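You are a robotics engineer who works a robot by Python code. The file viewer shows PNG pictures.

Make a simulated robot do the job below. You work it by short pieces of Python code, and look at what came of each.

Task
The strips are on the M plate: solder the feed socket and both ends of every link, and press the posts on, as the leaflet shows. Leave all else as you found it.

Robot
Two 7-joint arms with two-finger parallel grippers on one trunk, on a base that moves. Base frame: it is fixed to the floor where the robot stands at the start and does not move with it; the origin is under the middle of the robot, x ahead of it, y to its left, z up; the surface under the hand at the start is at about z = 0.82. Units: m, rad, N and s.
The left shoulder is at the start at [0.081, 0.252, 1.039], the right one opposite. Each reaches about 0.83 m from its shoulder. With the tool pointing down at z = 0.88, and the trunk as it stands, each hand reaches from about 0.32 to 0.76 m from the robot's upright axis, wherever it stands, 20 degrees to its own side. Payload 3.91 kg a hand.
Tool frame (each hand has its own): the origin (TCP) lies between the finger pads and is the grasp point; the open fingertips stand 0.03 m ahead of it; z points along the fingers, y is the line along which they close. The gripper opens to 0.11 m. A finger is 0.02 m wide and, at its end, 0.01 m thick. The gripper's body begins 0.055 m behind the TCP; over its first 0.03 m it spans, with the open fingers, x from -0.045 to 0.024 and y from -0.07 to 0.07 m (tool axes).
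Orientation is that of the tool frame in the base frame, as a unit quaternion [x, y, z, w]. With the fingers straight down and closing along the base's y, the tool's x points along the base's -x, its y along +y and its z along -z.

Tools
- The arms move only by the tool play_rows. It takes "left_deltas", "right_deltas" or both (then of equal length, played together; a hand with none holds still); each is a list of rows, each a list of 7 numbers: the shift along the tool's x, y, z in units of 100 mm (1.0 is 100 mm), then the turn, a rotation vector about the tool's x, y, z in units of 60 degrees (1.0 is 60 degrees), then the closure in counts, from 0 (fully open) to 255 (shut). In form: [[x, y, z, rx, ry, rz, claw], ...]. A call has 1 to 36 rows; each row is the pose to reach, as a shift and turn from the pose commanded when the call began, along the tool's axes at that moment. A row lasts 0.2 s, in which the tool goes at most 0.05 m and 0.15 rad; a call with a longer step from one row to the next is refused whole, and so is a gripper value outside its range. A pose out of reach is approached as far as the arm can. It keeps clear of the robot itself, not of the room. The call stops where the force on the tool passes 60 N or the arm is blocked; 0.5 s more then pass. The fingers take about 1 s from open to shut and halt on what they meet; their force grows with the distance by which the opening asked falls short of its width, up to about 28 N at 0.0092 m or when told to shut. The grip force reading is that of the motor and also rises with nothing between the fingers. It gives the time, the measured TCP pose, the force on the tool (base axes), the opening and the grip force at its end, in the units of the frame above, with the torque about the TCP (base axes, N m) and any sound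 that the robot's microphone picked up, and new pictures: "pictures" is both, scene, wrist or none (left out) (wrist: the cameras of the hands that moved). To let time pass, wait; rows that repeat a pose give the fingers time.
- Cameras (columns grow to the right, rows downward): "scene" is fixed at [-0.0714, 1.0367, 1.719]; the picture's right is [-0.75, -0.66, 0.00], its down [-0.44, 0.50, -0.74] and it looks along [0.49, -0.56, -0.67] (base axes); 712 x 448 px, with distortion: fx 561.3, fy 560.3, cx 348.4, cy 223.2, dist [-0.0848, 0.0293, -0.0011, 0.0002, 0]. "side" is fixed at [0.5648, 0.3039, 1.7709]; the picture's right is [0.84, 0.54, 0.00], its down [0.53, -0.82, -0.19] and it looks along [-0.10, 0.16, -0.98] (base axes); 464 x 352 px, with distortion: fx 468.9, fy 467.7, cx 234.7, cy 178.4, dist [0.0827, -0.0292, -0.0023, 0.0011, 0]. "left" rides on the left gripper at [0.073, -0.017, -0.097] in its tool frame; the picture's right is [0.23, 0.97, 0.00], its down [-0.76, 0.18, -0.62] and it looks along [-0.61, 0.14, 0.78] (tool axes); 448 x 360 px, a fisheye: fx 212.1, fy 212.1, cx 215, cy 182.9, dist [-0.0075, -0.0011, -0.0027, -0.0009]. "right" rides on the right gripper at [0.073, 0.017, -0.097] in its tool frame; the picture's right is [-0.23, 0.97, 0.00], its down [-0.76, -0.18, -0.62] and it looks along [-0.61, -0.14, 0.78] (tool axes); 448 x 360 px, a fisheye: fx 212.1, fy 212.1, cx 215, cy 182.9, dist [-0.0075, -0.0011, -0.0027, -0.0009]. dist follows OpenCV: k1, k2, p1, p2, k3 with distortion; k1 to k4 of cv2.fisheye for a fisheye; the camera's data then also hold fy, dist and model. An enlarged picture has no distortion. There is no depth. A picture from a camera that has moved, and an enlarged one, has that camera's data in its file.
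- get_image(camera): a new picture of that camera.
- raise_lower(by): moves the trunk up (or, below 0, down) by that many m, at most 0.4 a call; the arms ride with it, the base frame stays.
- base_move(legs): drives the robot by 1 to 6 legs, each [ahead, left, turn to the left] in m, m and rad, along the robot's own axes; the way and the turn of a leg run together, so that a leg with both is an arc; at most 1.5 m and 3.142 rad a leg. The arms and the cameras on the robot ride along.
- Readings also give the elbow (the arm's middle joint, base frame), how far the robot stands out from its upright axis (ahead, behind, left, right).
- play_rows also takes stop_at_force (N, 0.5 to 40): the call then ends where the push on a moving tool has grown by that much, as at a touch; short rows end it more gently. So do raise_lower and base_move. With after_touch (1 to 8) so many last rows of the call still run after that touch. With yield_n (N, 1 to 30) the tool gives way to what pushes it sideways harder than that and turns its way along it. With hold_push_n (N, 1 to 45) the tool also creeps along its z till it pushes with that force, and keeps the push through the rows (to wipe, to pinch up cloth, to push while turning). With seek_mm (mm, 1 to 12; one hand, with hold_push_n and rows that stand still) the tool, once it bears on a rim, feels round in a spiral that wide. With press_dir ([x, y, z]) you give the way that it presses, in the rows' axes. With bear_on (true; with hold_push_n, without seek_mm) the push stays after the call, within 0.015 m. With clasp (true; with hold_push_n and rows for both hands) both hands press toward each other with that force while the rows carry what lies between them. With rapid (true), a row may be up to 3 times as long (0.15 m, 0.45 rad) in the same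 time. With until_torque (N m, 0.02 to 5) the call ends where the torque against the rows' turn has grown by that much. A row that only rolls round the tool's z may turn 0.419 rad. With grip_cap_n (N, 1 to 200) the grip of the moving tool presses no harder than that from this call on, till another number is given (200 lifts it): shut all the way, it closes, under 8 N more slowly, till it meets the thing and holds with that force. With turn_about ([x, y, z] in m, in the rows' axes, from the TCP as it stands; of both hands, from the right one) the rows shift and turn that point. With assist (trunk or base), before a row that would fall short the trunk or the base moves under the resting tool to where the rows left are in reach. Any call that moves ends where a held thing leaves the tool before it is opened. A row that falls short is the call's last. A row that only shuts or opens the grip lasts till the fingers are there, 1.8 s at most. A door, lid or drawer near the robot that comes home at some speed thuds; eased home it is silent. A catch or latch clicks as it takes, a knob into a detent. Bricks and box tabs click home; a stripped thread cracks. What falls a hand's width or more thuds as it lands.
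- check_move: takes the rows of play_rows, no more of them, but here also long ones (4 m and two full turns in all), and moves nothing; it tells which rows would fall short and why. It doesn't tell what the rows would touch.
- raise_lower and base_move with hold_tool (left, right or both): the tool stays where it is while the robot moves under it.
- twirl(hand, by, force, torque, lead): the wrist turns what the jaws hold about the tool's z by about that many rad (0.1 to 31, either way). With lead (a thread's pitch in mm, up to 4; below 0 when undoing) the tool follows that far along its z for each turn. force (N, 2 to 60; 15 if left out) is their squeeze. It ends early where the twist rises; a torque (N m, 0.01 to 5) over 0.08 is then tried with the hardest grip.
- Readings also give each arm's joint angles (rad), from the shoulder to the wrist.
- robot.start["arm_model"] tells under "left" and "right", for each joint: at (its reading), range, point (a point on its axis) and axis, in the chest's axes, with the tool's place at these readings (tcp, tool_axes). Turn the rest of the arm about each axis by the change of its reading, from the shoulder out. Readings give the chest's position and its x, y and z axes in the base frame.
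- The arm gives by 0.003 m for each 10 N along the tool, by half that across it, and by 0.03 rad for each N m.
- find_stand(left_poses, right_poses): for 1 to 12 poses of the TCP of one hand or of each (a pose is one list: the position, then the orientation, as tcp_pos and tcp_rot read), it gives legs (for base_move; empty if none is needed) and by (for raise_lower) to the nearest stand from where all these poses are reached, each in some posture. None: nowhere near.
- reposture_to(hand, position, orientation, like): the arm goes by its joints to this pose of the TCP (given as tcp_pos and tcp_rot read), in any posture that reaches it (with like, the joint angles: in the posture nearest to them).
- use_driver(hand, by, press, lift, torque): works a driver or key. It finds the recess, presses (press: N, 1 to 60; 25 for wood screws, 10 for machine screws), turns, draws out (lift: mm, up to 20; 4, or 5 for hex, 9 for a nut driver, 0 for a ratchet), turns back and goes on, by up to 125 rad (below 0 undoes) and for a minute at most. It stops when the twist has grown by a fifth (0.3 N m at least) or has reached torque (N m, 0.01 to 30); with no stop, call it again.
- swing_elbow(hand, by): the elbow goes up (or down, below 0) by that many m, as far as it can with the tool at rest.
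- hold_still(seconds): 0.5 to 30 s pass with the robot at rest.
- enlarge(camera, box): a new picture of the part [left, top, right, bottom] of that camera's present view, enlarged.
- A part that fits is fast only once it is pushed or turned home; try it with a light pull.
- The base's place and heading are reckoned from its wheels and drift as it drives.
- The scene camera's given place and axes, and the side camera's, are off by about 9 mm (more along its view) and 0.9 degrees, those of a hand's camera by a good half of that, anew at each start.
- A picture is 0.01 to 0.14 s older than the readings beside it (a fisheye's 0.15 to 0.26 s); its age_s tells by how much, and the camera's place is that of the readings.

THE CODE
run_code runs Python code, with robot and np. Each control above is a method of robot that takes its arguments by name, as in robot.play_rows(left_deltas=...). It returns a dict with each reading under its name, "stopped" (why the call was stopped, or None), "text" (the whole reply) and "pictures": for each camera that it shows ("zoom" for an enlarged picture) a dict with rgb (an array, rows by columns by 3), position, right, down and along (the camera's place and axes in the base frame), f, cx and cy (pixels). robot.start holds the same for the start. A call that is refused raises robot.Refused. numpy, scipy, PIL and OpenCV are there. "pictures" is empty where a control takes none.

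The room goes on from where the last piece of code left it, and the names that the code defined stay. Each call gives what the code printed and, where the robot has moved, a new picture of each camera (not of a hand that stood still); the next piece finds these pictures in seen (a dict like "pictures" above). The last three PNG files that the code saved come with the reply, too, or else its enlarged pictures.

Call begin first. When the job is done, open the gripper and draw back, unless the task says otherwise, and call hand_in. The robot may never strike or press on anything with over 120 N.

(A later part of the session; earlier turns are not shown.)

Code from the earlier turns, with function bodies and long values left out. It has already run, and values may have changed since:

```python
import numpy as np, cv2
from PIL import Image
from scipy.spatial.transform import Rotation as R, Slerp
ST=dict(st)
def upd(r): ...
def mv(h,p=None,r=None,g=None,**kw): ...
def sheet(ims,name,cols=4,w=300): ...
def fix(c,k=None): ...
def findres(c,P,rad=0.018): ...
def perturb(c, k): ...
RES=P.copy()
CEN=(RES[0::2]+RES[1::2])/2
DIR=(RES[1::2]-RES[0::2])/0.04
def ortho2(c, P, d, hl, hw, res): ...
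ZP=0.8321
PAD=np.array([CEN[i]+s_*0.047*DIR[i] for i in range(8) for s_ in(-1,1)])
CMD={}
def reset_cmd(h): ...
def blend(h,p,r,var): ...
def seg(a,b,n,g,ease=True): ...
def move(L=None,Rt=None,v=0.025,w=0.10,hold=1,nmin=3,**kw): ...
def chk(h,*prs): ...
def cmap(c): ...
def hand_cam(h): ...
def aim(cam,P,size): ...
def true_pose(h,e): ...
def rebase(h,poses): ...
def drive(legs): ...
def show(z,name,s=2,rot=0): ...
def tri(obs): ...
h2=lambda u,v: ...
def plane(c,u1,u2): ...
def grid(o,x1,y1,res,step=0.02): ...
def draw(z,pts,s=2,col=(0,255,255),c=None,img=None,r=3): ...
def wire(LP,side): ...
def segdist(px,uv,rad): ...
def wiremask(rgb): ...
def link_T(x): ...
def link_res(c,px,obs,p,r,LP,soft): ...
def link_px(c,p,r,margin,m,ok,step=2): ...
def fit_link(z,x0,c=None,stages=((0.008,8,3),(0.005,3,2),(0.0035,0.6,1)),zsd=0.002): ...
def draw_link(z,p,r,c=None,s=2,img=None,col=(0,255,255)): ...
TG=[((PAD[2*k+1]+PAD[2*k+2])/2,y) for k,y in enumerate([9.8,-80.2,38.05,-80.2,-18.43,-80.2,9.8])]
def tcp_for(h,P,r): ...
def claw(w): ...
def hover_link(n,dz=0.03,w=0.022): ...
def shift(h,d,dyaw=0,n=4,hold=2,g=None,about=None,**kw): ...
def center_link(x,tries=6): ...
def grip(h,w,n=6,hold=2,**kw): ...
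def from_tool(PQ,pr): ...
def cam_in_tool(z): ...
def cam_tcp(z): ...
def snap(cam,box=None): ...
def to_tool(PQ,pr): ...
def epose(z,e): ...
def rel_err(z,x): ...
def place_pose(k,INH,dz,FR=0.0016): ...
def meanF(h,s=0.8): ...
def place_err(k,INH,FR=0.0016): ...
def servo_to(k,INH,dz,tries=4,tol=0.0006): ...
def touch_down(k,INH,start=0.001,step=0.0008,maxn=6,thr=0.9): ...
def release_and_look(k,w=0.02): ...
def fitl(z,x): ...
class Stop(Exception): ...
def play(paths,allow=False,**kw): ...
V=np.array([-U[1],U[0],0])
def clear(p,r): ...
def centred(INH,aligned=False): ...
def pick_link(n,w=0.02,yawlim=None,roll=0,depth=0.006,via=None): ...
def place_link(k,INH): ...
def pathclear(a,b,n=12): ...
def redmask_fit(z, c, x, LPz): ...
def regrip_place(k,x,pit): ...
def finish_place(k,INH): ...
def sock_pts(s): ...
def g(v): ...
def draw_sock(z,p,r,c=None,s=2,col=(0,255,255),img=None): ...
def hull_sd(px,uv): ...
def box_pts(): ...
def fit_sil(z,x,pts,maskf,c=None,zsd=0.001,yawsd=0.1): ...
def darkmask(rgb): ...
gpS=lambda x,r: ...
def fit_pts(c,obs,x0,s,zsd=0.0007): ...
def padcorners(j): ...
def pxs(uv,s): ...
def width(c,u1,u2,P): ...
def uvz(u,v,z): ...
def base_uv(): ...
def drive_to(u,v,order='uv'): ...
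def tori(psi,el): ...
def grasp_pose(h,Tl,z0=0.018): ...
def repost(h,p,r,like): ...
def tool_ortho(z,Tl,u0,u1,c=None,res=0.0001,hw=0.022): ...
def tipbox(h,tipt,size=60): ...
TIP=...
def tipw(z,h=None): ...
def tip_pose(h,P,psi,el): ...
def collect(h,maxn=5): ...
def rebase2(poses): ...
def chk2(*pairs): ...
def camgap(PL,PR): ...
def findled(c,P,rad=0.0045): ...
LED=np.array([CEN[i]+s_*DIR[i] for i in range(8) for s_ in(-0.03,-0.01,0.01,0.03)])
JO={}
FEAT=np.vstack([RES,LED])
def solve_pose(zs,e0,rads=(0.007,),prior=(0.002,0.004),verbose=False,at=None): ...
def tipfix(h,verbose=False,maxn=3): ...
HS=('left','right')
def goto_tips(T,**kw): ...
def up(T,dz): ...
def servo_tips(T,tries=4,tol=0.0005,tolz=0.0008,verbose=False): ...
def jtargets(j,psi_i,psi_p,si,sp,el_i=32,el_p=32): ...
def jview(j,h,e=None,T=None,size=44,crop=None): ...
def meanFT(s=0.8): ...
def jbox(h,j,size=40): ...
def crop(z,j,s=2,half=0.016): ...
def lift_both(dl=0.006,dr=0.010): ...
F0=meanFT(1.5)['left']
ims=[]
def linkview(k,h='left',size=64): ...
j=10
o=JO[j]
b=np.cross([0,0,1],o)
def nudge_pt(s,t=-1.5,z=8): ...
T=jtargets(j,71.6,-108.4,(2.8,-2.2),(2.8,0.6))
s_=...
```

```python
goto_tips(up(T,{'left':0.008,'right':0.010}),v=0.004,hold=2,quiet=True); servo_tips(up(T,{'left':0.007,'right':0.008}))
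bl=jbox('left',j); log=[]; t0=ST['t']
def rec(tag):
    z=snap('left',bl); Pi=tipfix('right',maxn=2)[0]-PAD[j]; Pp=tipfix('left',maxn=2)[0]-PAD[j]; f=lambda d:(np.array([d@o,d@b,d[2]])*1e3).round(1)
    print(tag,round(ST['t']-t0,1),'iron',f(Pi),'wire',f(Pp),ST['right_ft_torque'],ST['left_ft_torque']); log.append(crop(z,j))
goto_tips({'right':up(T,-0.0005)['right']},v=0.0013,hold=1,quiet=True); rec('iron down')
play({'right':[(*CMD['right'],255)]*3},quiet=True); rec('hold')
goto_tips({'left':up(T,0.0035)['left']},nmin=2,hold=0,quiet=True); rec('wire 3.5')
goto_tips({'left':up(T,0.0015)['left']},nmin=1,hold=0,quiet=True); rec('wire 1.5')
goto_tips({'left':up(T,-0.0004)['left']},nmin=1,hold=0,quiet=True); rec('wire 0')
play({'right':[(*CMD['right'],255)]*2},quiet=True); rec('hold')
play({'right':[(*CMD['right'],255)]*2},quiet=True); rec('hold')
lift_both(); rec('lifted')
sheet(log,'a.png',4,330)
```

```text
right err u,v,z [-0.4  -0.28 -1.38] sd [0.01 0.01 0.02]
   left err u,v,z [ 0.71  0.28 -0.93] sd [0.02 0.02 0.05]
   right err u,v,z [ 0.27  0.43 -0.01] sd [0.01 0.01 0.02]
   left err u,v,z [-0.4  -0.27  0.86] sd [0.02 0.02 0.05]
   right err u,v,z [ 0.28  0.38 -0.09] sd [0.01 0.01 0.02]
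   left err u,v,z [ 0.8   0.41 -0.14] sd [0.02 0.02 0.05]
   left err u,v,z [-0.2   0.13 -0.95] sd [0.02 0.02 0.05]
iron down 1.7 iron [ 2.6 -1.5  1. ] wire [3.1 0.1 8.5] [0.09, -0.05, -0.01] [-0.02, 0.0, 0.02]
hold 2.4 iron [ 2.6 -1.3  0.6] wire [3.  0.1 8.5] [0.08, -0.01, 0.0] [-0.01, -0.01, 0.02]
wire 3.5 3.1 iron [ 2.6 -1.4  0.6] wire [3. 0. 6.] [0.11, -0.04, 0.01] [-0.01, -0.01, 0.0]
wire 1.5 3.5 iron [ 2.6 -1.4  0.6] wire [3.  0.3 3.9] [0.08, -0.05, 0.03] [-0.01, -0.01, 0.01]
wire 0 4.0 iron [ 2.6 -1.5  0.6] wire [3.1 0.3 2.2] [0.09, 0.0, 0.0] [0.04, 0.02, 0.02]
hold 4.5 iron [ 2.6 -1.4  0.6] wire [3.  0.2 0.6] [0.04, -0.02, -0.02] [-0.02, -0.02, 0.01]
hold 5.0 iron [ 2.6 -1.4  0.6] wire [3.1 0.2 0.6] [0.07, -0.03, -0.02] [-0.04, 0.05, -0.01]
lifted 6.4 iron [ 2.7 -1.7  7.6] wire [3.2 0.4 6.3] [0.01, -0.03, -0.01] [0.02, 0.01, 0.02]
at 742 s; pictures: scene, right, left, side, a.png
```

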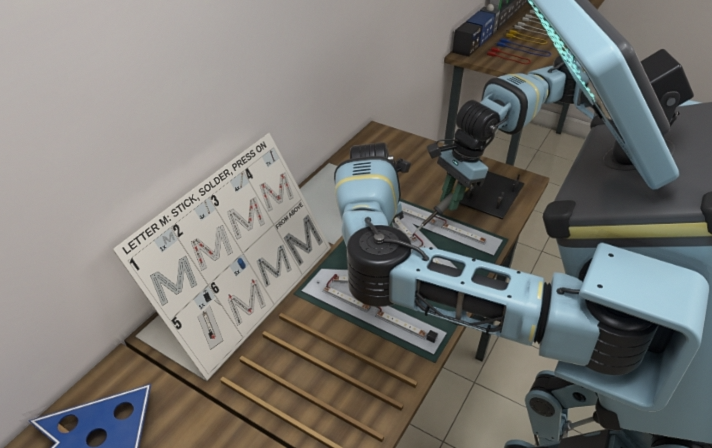

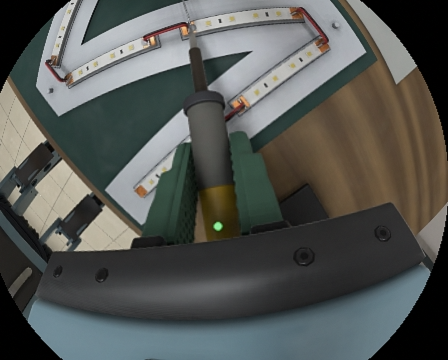

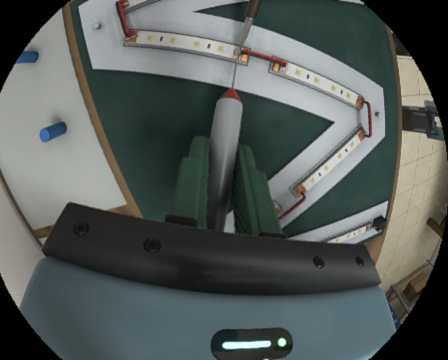

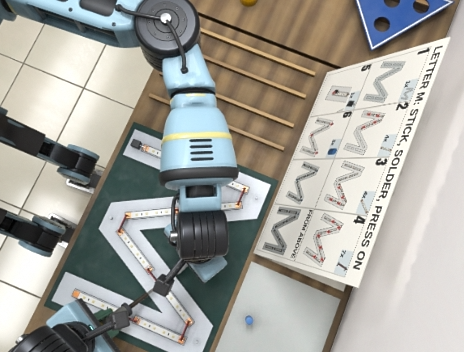

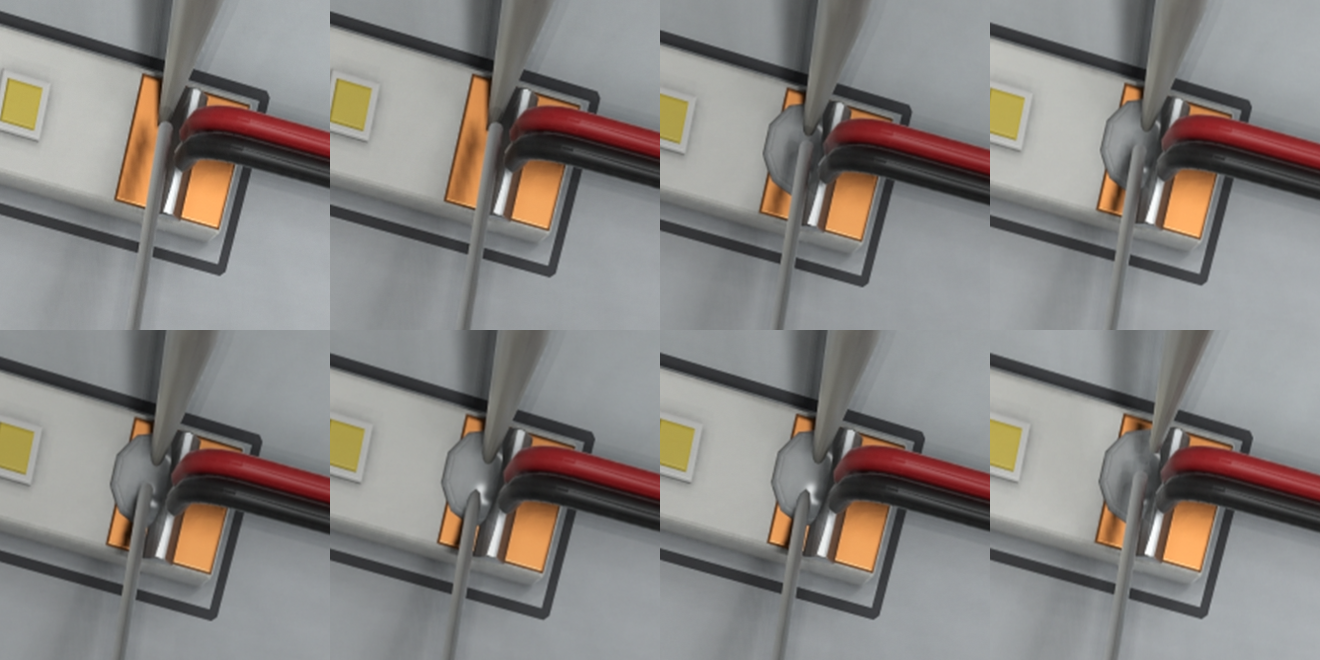

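```python
goto_tips({'right':(T['right'][0]+[0,0,0.03]-0.015*V,71.6,32),'left':nudge_pt(5,z=14)['left']},v=0.006,quiet=True)
upd(robot.hold_still(seconds=5))
im0=linkview(4,'left')
def nudge_test(k,pt,h='left',steps=(2.2,1.4,0.7,0.0)):
    goto_tips(pt(4.5),v=0.003,quiet=True); servo_tips(pt(4),tries=2)
    F0=meanFT(1.5)['left']
    for s_ in steps:
        goto_tips(pt(s_),v=0.001,hold=2,quiet=True); F=meanFT(1.5)['left']-F0; P,e,tp=tipfix('left'); sm=(P-PAD[j])@o*1e3
        print(s_,'tip s',round(sm,2),'F along o',round(F@o,2),F.round(2),ST['left_ft_torque'])
        if F@o>0.7 or sm<0.6: break
    im=linkview(k,'left'); z=tipbox('left',TIP['left'],44)
    goto_tips(pt(4.5),v=0.002,quiet=True); goto_tips(pt(5,z=25),v=0.005,quiet=True)
    return im,draw(z,[tipw(z)])
im1,imt=nudge_test(4,nudge_pt)
Image.fromarray(np.vstack([im0,im1])).save('a.png'); sheet([imt],'b.png',1,400)
```

```text
left err u,v,z [-0.57  0.16 -0.78] sd [0.02 0.02 0.05]
   left err u,v,z [ 0.77 -0.13  0.71] sd [0.02 0.02 0.05]
2.2 tip s 2.55 F along o -0.13 [-0.1   0.12  0.21] [-0.04, 0.01, 0.04]
1.4 tip s 1.99 F along o 0.13 [0.19 0.17 0.12] [0.0, -0.04, 0.01]
0.7 tip s 1.98 F along o -0.03 [0.07 0.3  0.04] [0.0, 0.0, 0.03]
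0.0 tip s 1.19 F along o 0.11 [ 0.14  0.06 -0.09] [0.0, 0.0, -0.01]
at 764 s; pictures: scene, right, left, side, a.png, b.png
```

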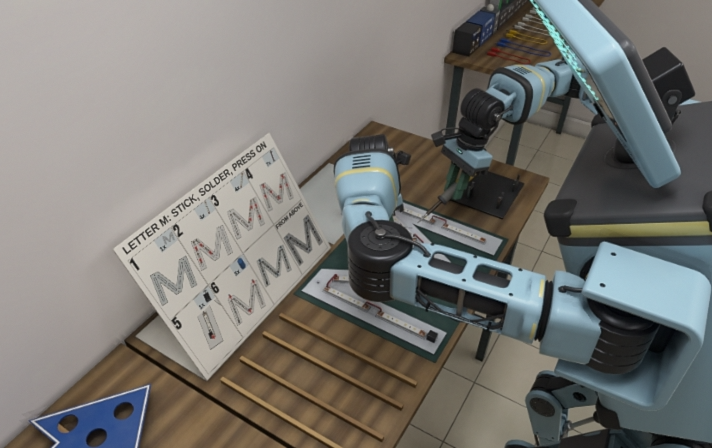

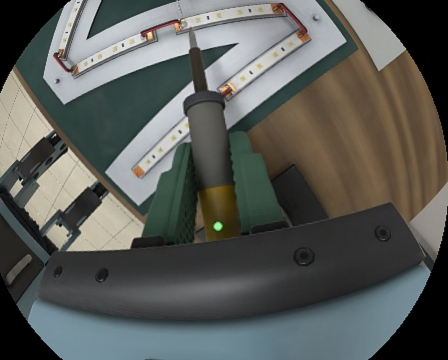

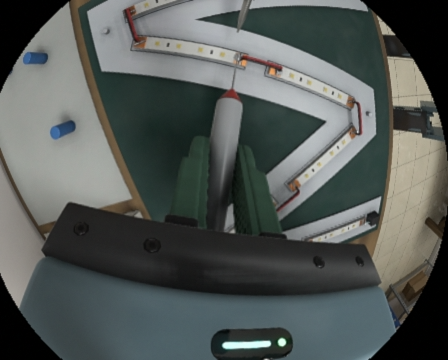

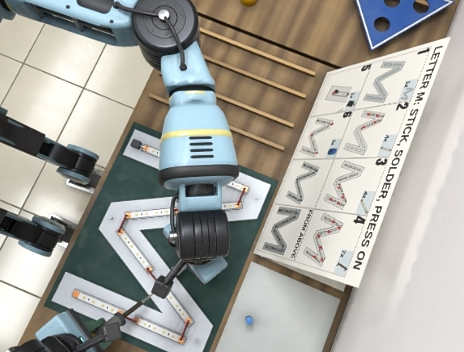

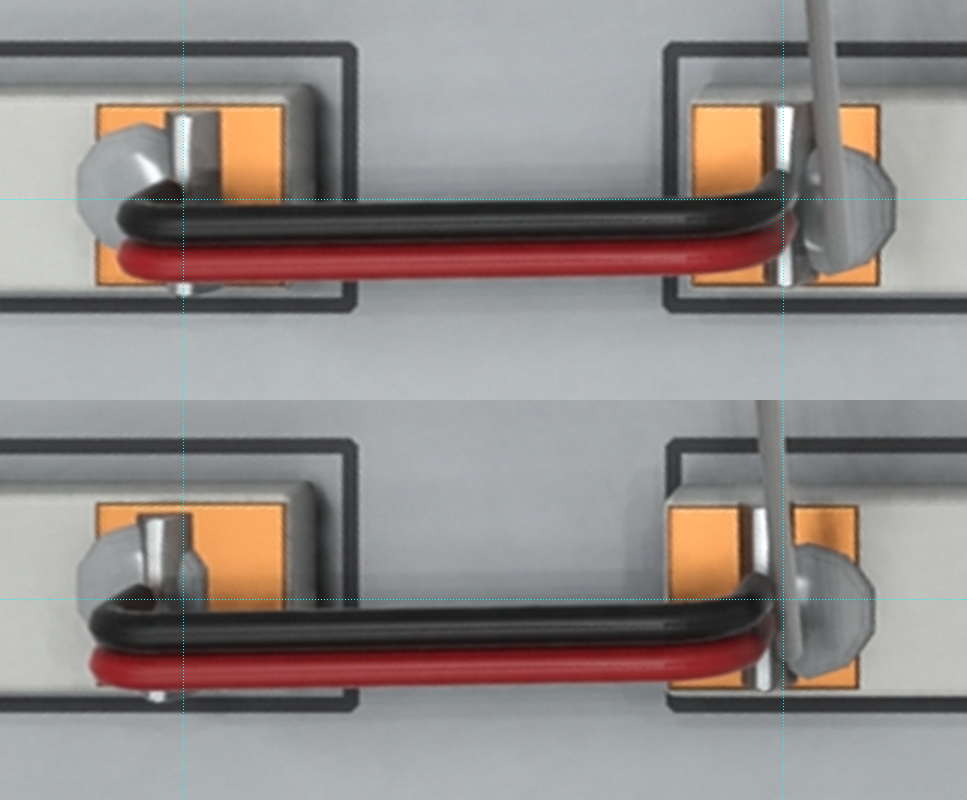

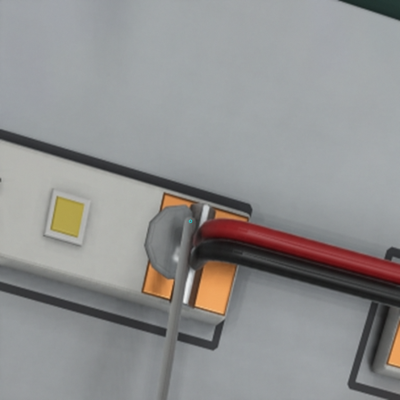

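```python
upd(robot.hold_still(seconds=2))
def strip_offsets(cam='side'):
    for i in range(8):
        z=aim(cam,CEN[i],58); c=fix(z); Q=[findres(c,RES[k],0.007) for k in(2*i,2*i+1)]; n=np.cross([0,0,1],DIR[i])
        print(i,[None if q is None else (round((q-RES[k])@DIR[i]*1e3,2),round((q-RES[k])@n*1e3,2)) for q,k in zip(Q,(2*i,2*i+1))])
strip_offsets()
Image.fromarray(np.vstack([linkview(4,'left'),linkview(4,'right')])).save('a.png')
```

```text
0 [(np.float64(0.06), np.float64(-0.03)), None]
1 [None, (np.float64(-0.1), np.float64(-0.02))]
2 [(np.float64(0.08), np.float64(-0.02)), None]
3 [(np.float64(-0.1), np.float64(-0.01)), (np.float64(-0.06), np.float64(-0.0))]
4 [(np.float64(0.01), np.float64(0.01)), (np.float64(-0.04), np.float64(0.04))]
5 [None, (np.float64(-1.67), np.float64(-0.12))]
6 [(np.float64(0.04), np.float64(-0.07)), (np.float64(0.04), np.float64(-0.05))]
7 [(np.float64(-0.03), np.float64(-0.08)), (np.float64(-0.03), np.float64(-0.06))]
at 766 s; pictures: scene, side, a.png
```

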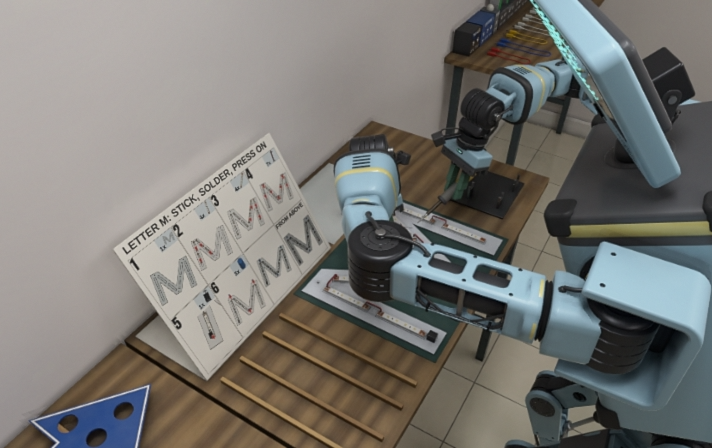

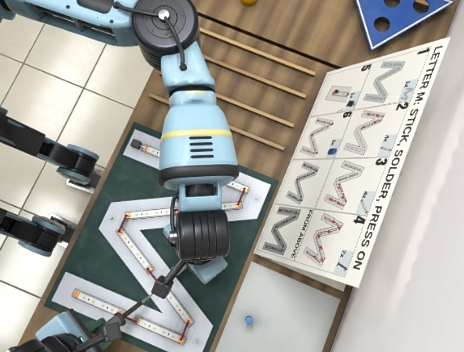

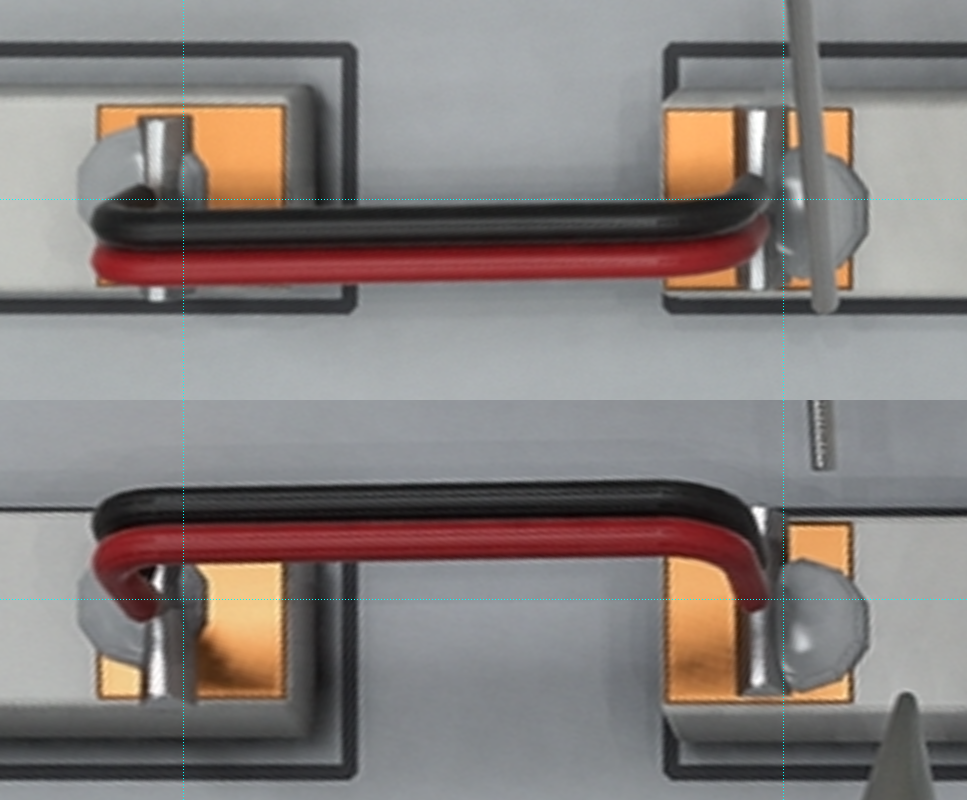

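```python
FEAT0=FEAT.copy()
def exclude(strips):
    FEAT[:]=FEAT0
    for i in strips: FEAT[2*i:2*i+2,2]=5; FEAT[16+4*i:20+4*i,2]=5
exclude([5])
def strip_off(i,h='left',e=None):
    if h in HS and e is None: e=tipfix(h)[1]
    z=aim(h,CEN[i],58 if h not in HS else 110); c=perturb(fix(z),e) if h in HS else fix(z); n=np.cross([0,0,1],DIR[i]); out=[]
    for k in(2*i,2*i+1):
        q=findres(c,RES[k],0.007); out.append(None if q is None else np.array([(q-RES[k])@DIR[i],(q-RES[k])@n]).round(5)*1e3)
    return out
j=9; o=JO[j]; b=np.cross([0,0,1],o)
def nudge_pt(s,t=1.5,z=8): return {'left':(PAD[j]+(s*o+t*b)*1e-3+[0,0,z*1e-3],-108.4,32)}
goto_tips({'left':nudge_pt(7,z=25)['left'],'right':(PAD[9]+[0,0,0.035]-0.02*V,71.6,32)},v=0.008,quiet=True)
goto_tips(nudge_pt(6.5),v=0.003,quiet=True); servo_tips(nudge_pt(6),tries=2)
s_=3.6
for i in range(10):
    goto_tips(nudge_pt(s_),v=0.001,hold=2,quiet=True); P,e,tp=tipfix('left'); sm=(P-PAD[j])@o*1e3; so=strip_off(5,'left',e); print(round(s_,2),round(sm,2),so)
    a_=[x[0] for x in so if x is not None]
    if (a_ and np.mean(a_)>-0.4) or sm<1.6: break
    s_-=0.5
goto_tips(nudge_pt(4.5),v=0.002,quiet=True); goto_tips(nudge_pt(5,z=20),v=0.005,quiet=True)
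Image.fromarray(linkview(4,'left')).save('a.png'); print(strip_off(5,'side'),strip_off(4,'side'))
```

```text
left err u,v,z [0.3  0.25 0.57] sd [0.02 0.02 0.03]
3.6 3.41 [array([-1.72, -0.18]), array([-1.74, -0.11])]
3.1 2.94 [array([-1.31, -0.04]), array([-1.32, -0.04])]
2.6 2.06 [array([-0.42, -0.13]), array([-0.46, -0.05])]
2.1 2.03 [array([-0.41, -0.13]), array([-0.45, -0.04])]
1.6 1.52 [array([0.09, 0.06]), array([0.06, 0.01])]
[array([0.15, 0.05]), array([0.17, 0.01])] [array([0.01, 0.01]), None]
at 777 s; pictures: scene, right, left, side, a.png
```

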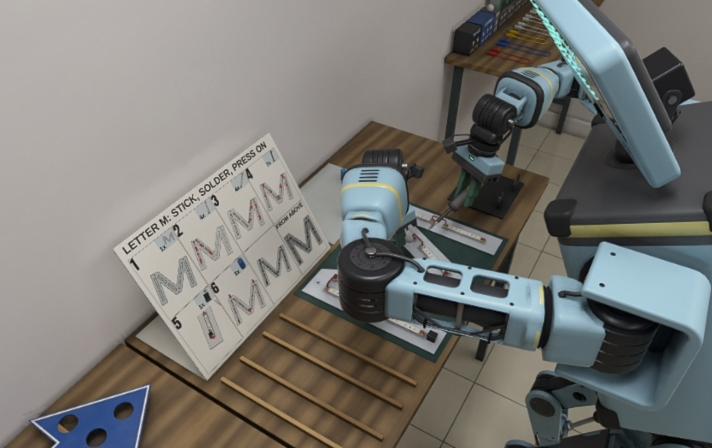

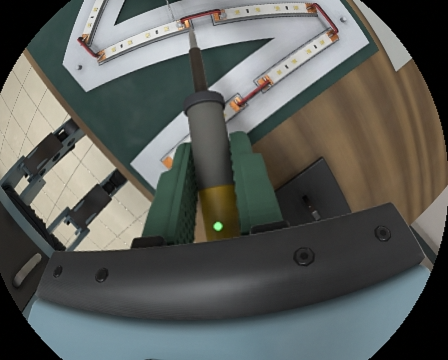

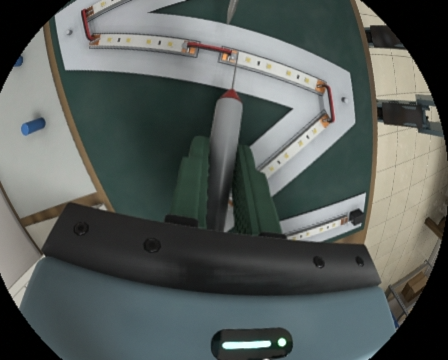

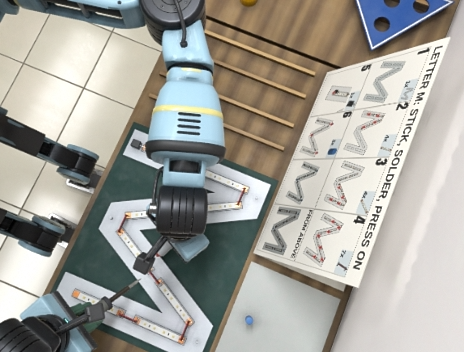

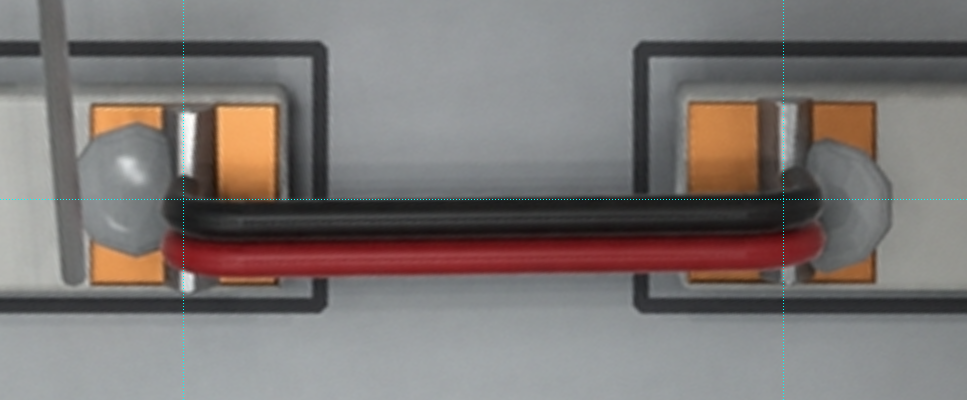

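```python
exclude([])
def solder(j,T,pre=8,feed=6,post=3,frames=True,hov={'left':0.011,'right':0.007}):
    global o,b
    o=JO[j]; b=np.cross([0,0,1],o)
    bl=jbox('left',j); log=[]; t0=ST['t']
    def rec(tag):
        z=snap('left',bl); Pi=tipfix('right',maxn=2)[0]-PAD[j]; Pp=tipfix('left',maxn=2)[0]-PAD[j]; f=lambda d:(np.array([d@o,d@b,d[2]])*1e3).round(1)
        print(' ',tag,round(ST['t']-t0,1),'iron',f(Pi),'wire',f(Pp),'Tq',round(np.linalg.norm(ST['right_ft_torque']),2),round(np.linalg.norm(ST['left_ft_torque']),2)); log.append(crop(z,j)); return Pi,Pp
    still=lambda n: play({'right':[(*CMD['right'],255)]*n},quiet=True)
    goto_tips({'right':up(T,-0.0004)['right']},v=0.0013,hold=3,quiet=True); Pi,Pp=rec('iron down')
    if Pi[2]>0.0009:
        mv('right',CMD['right'][0]-[0,0,Pi[2]-0.0002],nmin=2,hold=1,quiet=True); Pi,Pp=rec('iron lower'); pre-=2
    still(pre-3)
    goto_tips({'left':up(T,-0.0001)['left']},v=0.002,hold=1,quiet=True); rec('wire down')
    still(feed); rec('fed')
    L=seg(CMD['left'],(CMD['left'][0]+[0,0,0.012],CMD['left'][1]),4,255); Rr=seg(CMD['right'],(CMD['right'][0]+[0,0,0.012],CMD['right'][1]),5,255)
    play({'left':L+[L[-1]]*(post+1),'right':[(*CMD['right'],255)]*post+Rr},quiet=True); rec('lifted')
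    upd(robot.hold_still(seconds=3))
    return log
j=9; T=jtargets(j,71.6,-108.4,(2.7,1.6),(2.7,-1.0))
HOV={'left':0.012,'right':0.007}
goto_tips(up(T,{'left':0.014,'right':0.016}),v=0.004,quiet=True); goto_tips(up(T,HOV),v=0.003,hold=2,quiet=True); servo_tips(up(T,HOV),tol=0.0007,tolz=0.001)
log=solder(j,T)
goto_tips({'right':(T['right'][0]+[0,0,0.03]-0.015*V,71.6,32),'left':nudge_pt(6,z=22)['left']},v=0.006,quiet=True)
sheet(log,'a.png',4,330); Image.fromarray(linkview(4,'left')).save('b.png')
```

```text
right err u,v,z [-0.07  0.27  0.13] sd [0.02 0.01 0.02]
   left err u,v,z [-0.79 -0.16  0.33] sd [0.02 0.02 0.03]
   left err u,v,z [-0.06 -0.29 -0.14] sd [0.02 0.02 0.03]
  iron down 1.9 iron [1.5 0.9 1.1] wire [ 2.8 -1.1 12.6] Tq 0.06 0.04
  iron lower 3.0 iron [1.7 1.2 0.5] wire [ 2.9 -1.1 12.1] Tq 0.12 0.01
  wire down 5.5 iron [1.7 1.2 0.4] wire [ 3.3 -0.3  0.7] Tq 0.2 0.02
  fed 6.8 iron [1.7 1.2 0.4] wire [ 3.3 -0.3  0.6] Tq 0.24 0.02
  lifted 8.8 iron [ 1.7  1.4 10.6] wire [ 3.2 -0.3 12.8] Tq 0.02 0.03
at 795 s; pictures: scene, right, side, a.png, b.png
```

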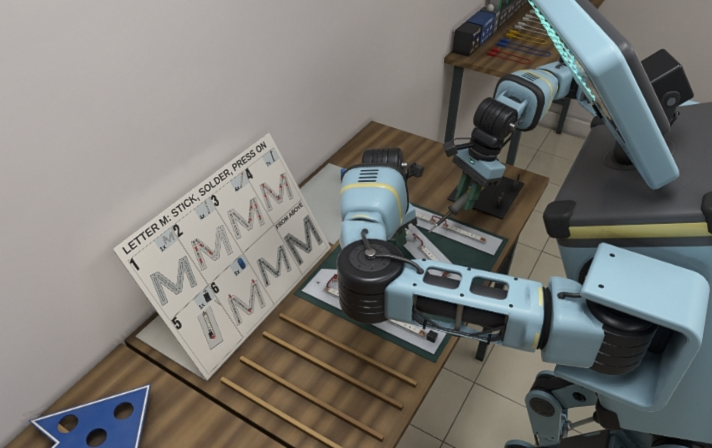

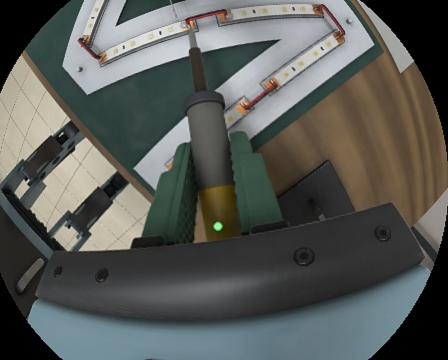

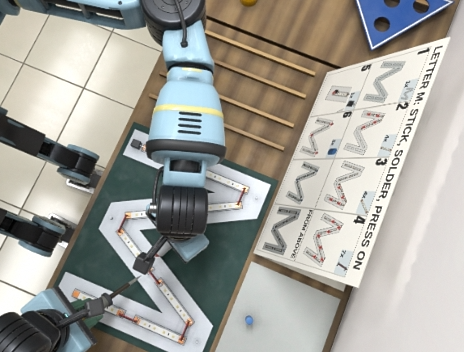

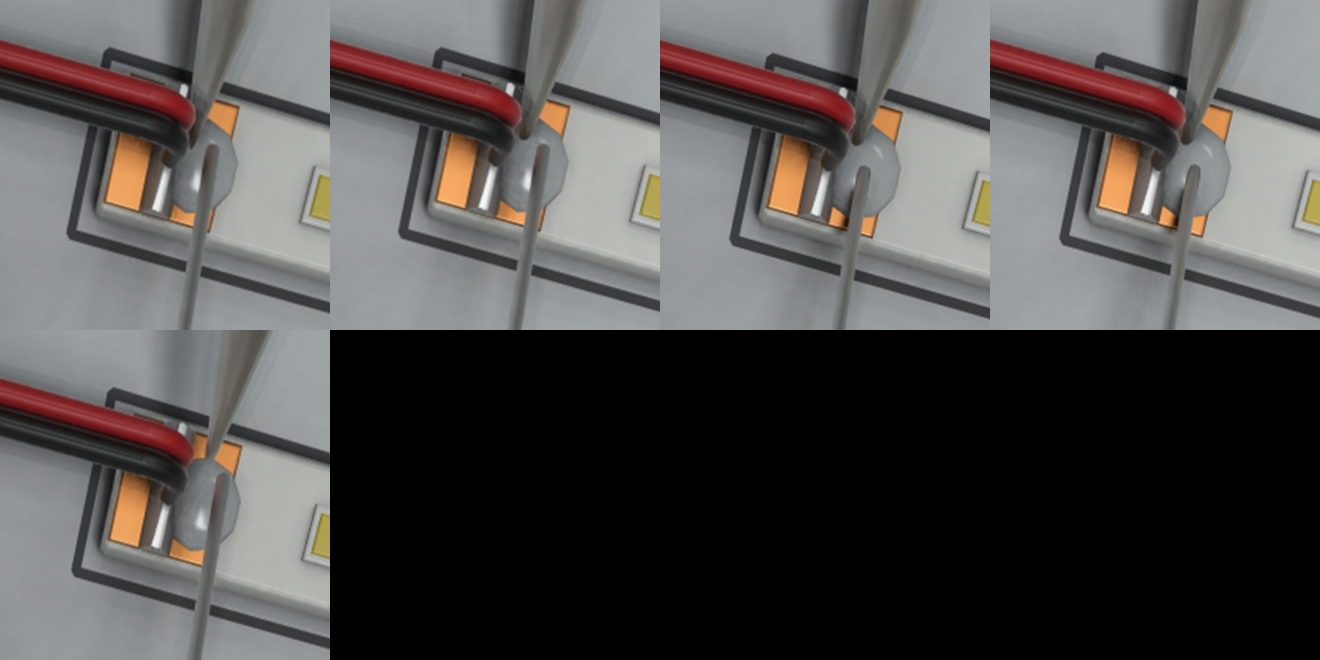

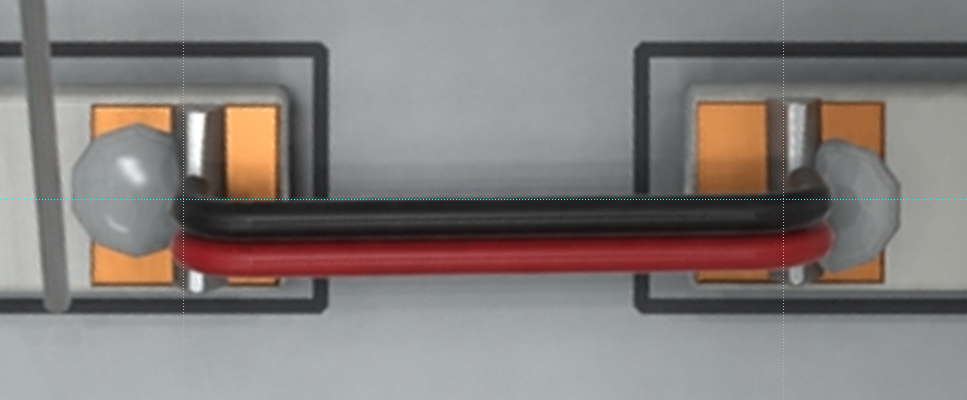

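```python
exclude([4,5])
def push_test(j,psi,strips,until,s0=3.0,smin=0.6,tsign=None):
    o=JO[j]; b=np.cross([0,0,1],o); d=np.array([np.cos(np.radians(psi)),np.sin(np.radians(psi)),0]); t=1.5*np.sign(d@b)
    pt=lambda s,z=8:{'left':(PAD[j]+(s*o+t*b)*1e-3+[0,0,z*1e-3],psi,32)}
    goto_tips(pt(6.5,25),v=0.008,quiet=True); goto_tips(pt(6),v=0.003,quiet=True); servo_tips(pt(5.5),tries=2,tolz=0.0015)
    F0=meanFT(1.2)['left']; s_=s0
    for i in range(12):
        goto_tips(pt(s_),v=0.001,hold=2,quiet=True); P,e,tp=tipfix('left',maxn=5); sm=(P-PAD[j])@o*1e3; F=meanFT(1.2)['left']-F0
        so={i:np.mean([x for x in strip_off(i,'left',e) if x is not None] or [[np.nan]*2],0).round(2) for i in strips}; print(round(s_,2),'tip',round(sm,2),so,'F',round(F@o,2),'sd',(solve_pose.sd*1e3).round(2))
        if until(so,sm) or sm<smin or F@o>0.9: break
        s_-=0.5
    goto_tips(pt(5),v=0.002,quiet=True); goto_tips(pt(6,25),v=0.005,quiet=True)
goto_tips({'right':(PAD[10]+[0,0,0.04]-0.025*V,71.6,32)},v=0.01,quiet=True)
print(strip_off(4,'side'),strip_off(5,'side'))
push_test(10,-108.4,[4,5],lambda so,sm: so[5][0]<-0.15,s0=3.3)
print(strip_off(4,'side'),strip_off(5,'side'))
Image.fromarray(linkview(4,'left')).save('b.png')
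```

```text
[array([0.01, 0.01]), None] [array([0.66, 0.09]), array([0.67, 0.02])]
   left err u,v,z [-0.26 -0.09 -0.75] sd [0.2  0.31 0.6 ]
3.3 tip 3.77 {4: array([-0.38,  0.1 ]), 5: array([0.16, 0.1 ])} F -0.18 sd [0.2  0.3  0.59]
2.8 tip 2.95 {4: array([0.02, 0.  ]), 5: array([0.5 , 0.08])} F -0.14 sd [0.2  0.3  0.61]
2.3 tip 2.9 {4: array([0.12, 0.05]), 5: array([0.58, 0.13])} F 0.35 sd [0.2  0.3  0.61]
1.8 tip 2.21 {4: array([ 0.11, -0.03]), 5: array([0.26, 0.11])} F 0.23 sd [0.2  0.3  0.61]
1.3 tip 1.68 {4: array([ 0.1 , -0.07]), 5: array([-0.34, -0.06])} F -0.03 sd [0.2  0.29 0.59]
[array([0.01, 0.01]), array([-0.04,  0.04])] [None, array([-0.3 , -0.05])]
at 814 s; pictures: scene, right, left, side, b.png
```

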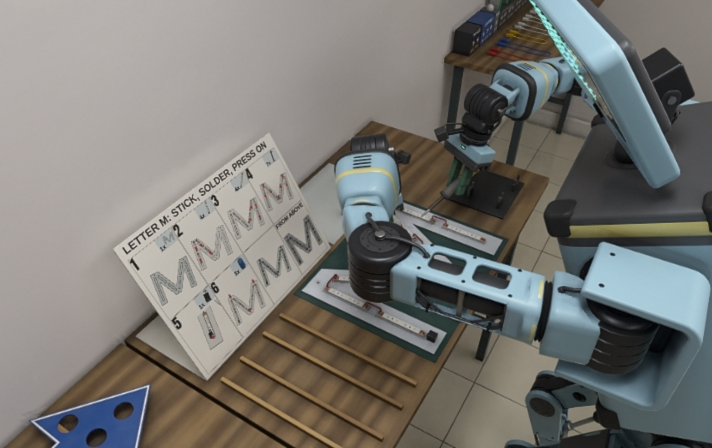

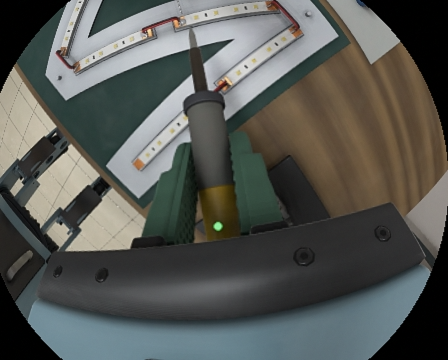

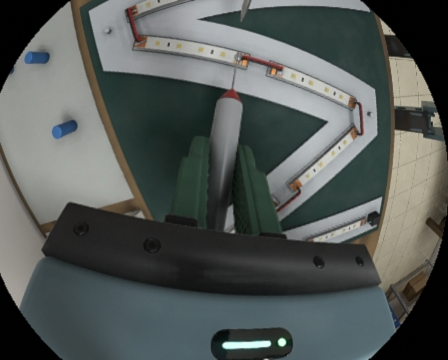

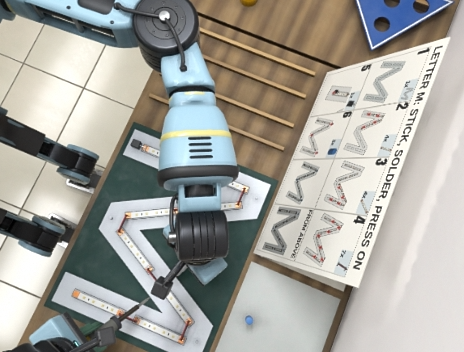

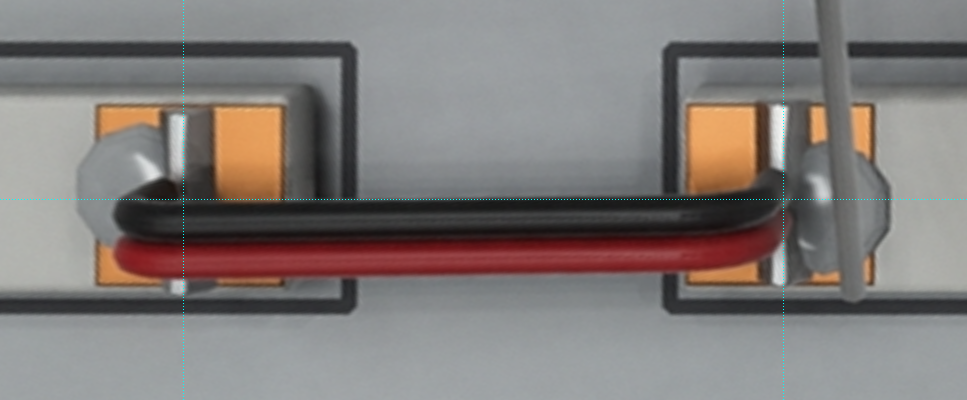

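```python
def upd_strip(i,off):
    n=np.cross([0,0,1],DIR[i]); d=(off[0]*DIR[i]+off[1]*n)*1e-3
    FEAT0[2*i:2*i+2]=RES[2*i:2*i+2]+d; FEAT0[16+4*i:20+4*i]=LED[4*i:4*i+4]+d; PAD[2*i:2*i+2]=PAD0[2*i:2*i+2]+d; exclude([])
PAD0=PAD.copy(); upd_strip(5,(-0.3,-0.05))
def tpair(T): return tip_pose('left',*T['left']),tip_pose('right',*T['right'])
def apart(T,dz=0.035,back=0.008):
    return {h:(T[h][0]+[0,0,dz]-back*np.array([np.cos(np.radians(T[h][1])),np.sin(np.radians(T[h][1])),0]),*T[h][1:]) for h in T}
def cur_tips(): 
    out={}
    for h in HS:
        p,r=CMD[h]; d=r.apply([np.sqrt(.5),0,np.sqrt(.5)]); out[h]=(p+r.apply(TIP[h]),np.degrees(np.arctan2(d[1],d[0])),np.degrees(-np.arcsin(d[2])))
    return out
def approach(j,T,HOV={'left':0.012,'right':0.006}):
    A=apart(T); t=chk2(tpair(A),tpair(T)); g=camgap(*tpair(T)); cl=[clear(*p)[1] for p in tpair(T)]; print('joint',j,t,'camgap',round(g,3),'leaflet',cl)
    assert 'every' in t and g>0.065 and min(cl)>0.015
    C=cur_tips(); goto_tips({h:(np.r_[C[h][0][:2],max(C[h][0][2],ZP+0.033)],*C[h][1:]) for h in HS},v=0.008,quiet=True)
    goto_tips(A,v=0.015,w=0.06,quiet=True)
    goto_tips(up(T,{'left':0.020,'right':0.018}),v=0.006,hold=2,quiet=True); servo_tips(up(T,{'left':0.020,'right':0.018}),tries=1)
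    goto_tips(up(T,HOV),v=0.002,hold=2,quiet=True); servo_tips(up(T,HOV),tol=0.0006,tolz=0.001)
j=13; T=jtargets(j,99.8,-80.2,(2.6,-1.5),(2.8,1.0))
approach(j,T)
sheet([jview(j,'left',T=T),jview(j,'right',T=T)],'a.png',2,560)
```

```text
joint 13 every row is in reach camgap 0.08 leaflet [np.float64(0.149), np.float64(0.302)]
   right err u,v,z [-1.26 -0.3  -0.72] sd [0.03 0.07 0.06]
   left err u,v,z [-0.23 -0.12  0.83] sd [0.02 0.04 0.04]
   right err u,v,z [-0.2  -0.28  0.05] sd [0.02 0.03 0.06]
   left err u,v,z [-0.33 -0.04  0.09] sd [0.02 0.03 0.04]
at 821 s; pictures: scene, right, left, side, a.png
```

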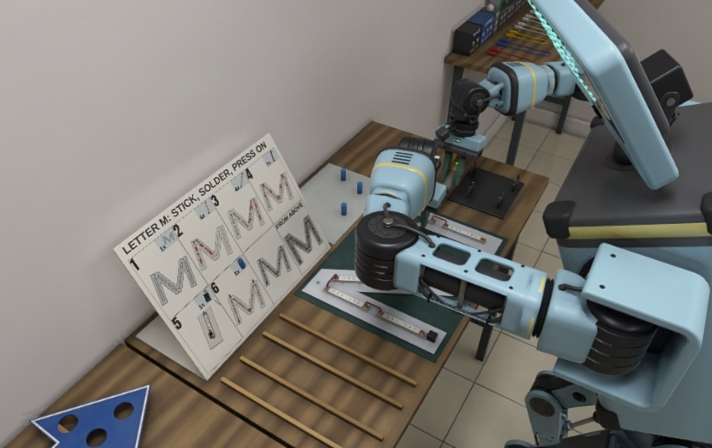

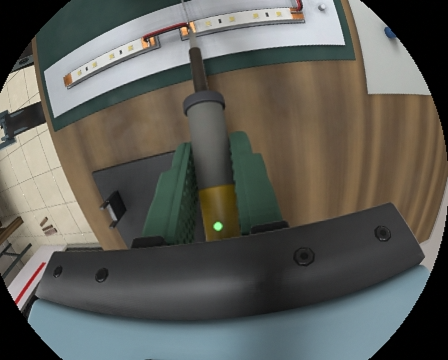

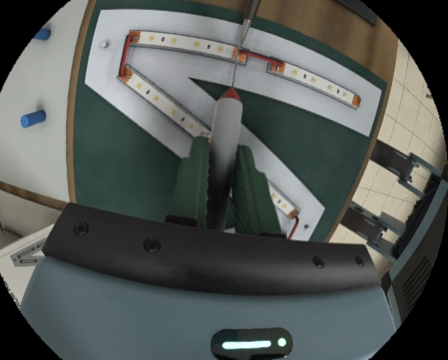

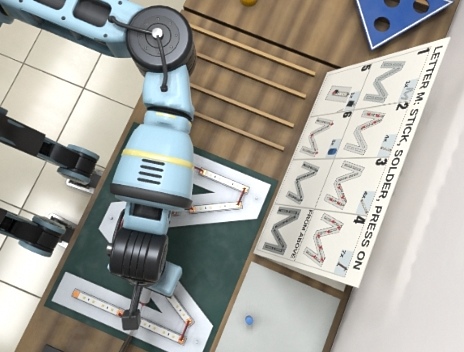

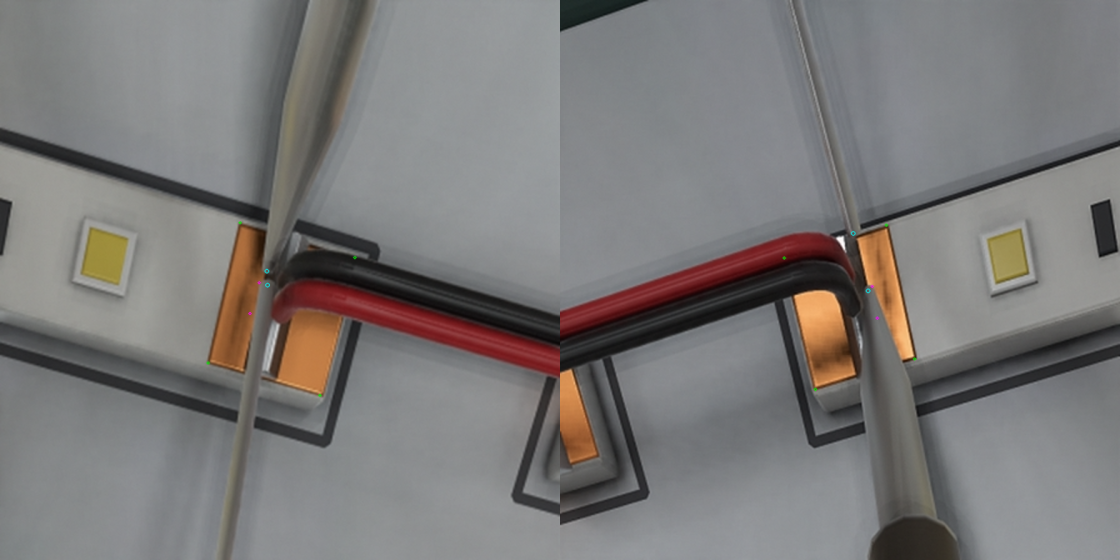

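```python
log=solder(j,T)
goto_tips({'right':apart(T,0.035,0.02)['right'],'left':apart(T,0.022,0.0)['left']},v=0.006,quiet=True)
sheet(log,'a.png',5,260); im0=linkview(6,'left')
exclude([6,7])
push_test(13,-80.2,[6,7],lambda so,sm: abs(so[6][0])>0.6,s0=2.8,smin=1.45)
Image.fromarray(np.vstack([im0,linkview(6,'left')])).save('b.png'); print(strip_off(6,'side'),strip_off(7,'side'))
```

```text
iron down 1.7 iron [ 1.8 -1.3  0.2] wire [ 3.2  1.1 12.4] Tq 0.12 0.06
  wire down 4.3 iron [ 1.9 -1.3  0.2] wire [3.9 0.6 1.7] Tq 0.13 0.02
  fed 5.6 iron [ 1.9 -1.3  0.1] wire [3.9 0.6 0.8] Tq 0.18 0.05
  lifted 7.5 iron [ 2.2 -1.7 10.7] wire [ 3.6  0.3 12.7] Tq 0.06 0.02
   left err u,v,z [-1.13  0.51 -1.81] sd [0.09 0.06 0.33]
   left err u,v,z [0.04 0.57 1.29] sd [0.08 0.06 0.33]
2.8 tip 3.16 {6: array([-0.37,  0.76]), 7: array([-0.12,  0.97])} F -0.04 sd [0.08 0.06 0.35]
2.3 tip 2.92 {6: array([-0.26,  0.16]), 7: array([-0.06,  0.38])} F -0.01 sd [0.08 0.06 0.35]
1.8 tip 2.01 {6: array([-0.16,  0.13]), 7: array([-0.14,  0.26])} F -0.08 sd [0.08 0.06 0.35]
1.3 tip 2.08 {6: array([-0.02,  0.04]), 7: array([0.04, 0.2 ])} F -0.45 sd [0.08 0.06 0.35]
0.8 tip 1.58 {6: array([-0.16,  0.1 ]), 7: array([-0.06,  0.26])} F 1.02 sd [0.08 0.07 0.35]
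[array([ 0.06, -0.08]), array([ 0.07, -0.05])] [array([-0.  , -0.09]), array([-0.01, -0.06])]
at 852 s; pictures: scene, right, left, side, a.png, b.png
```

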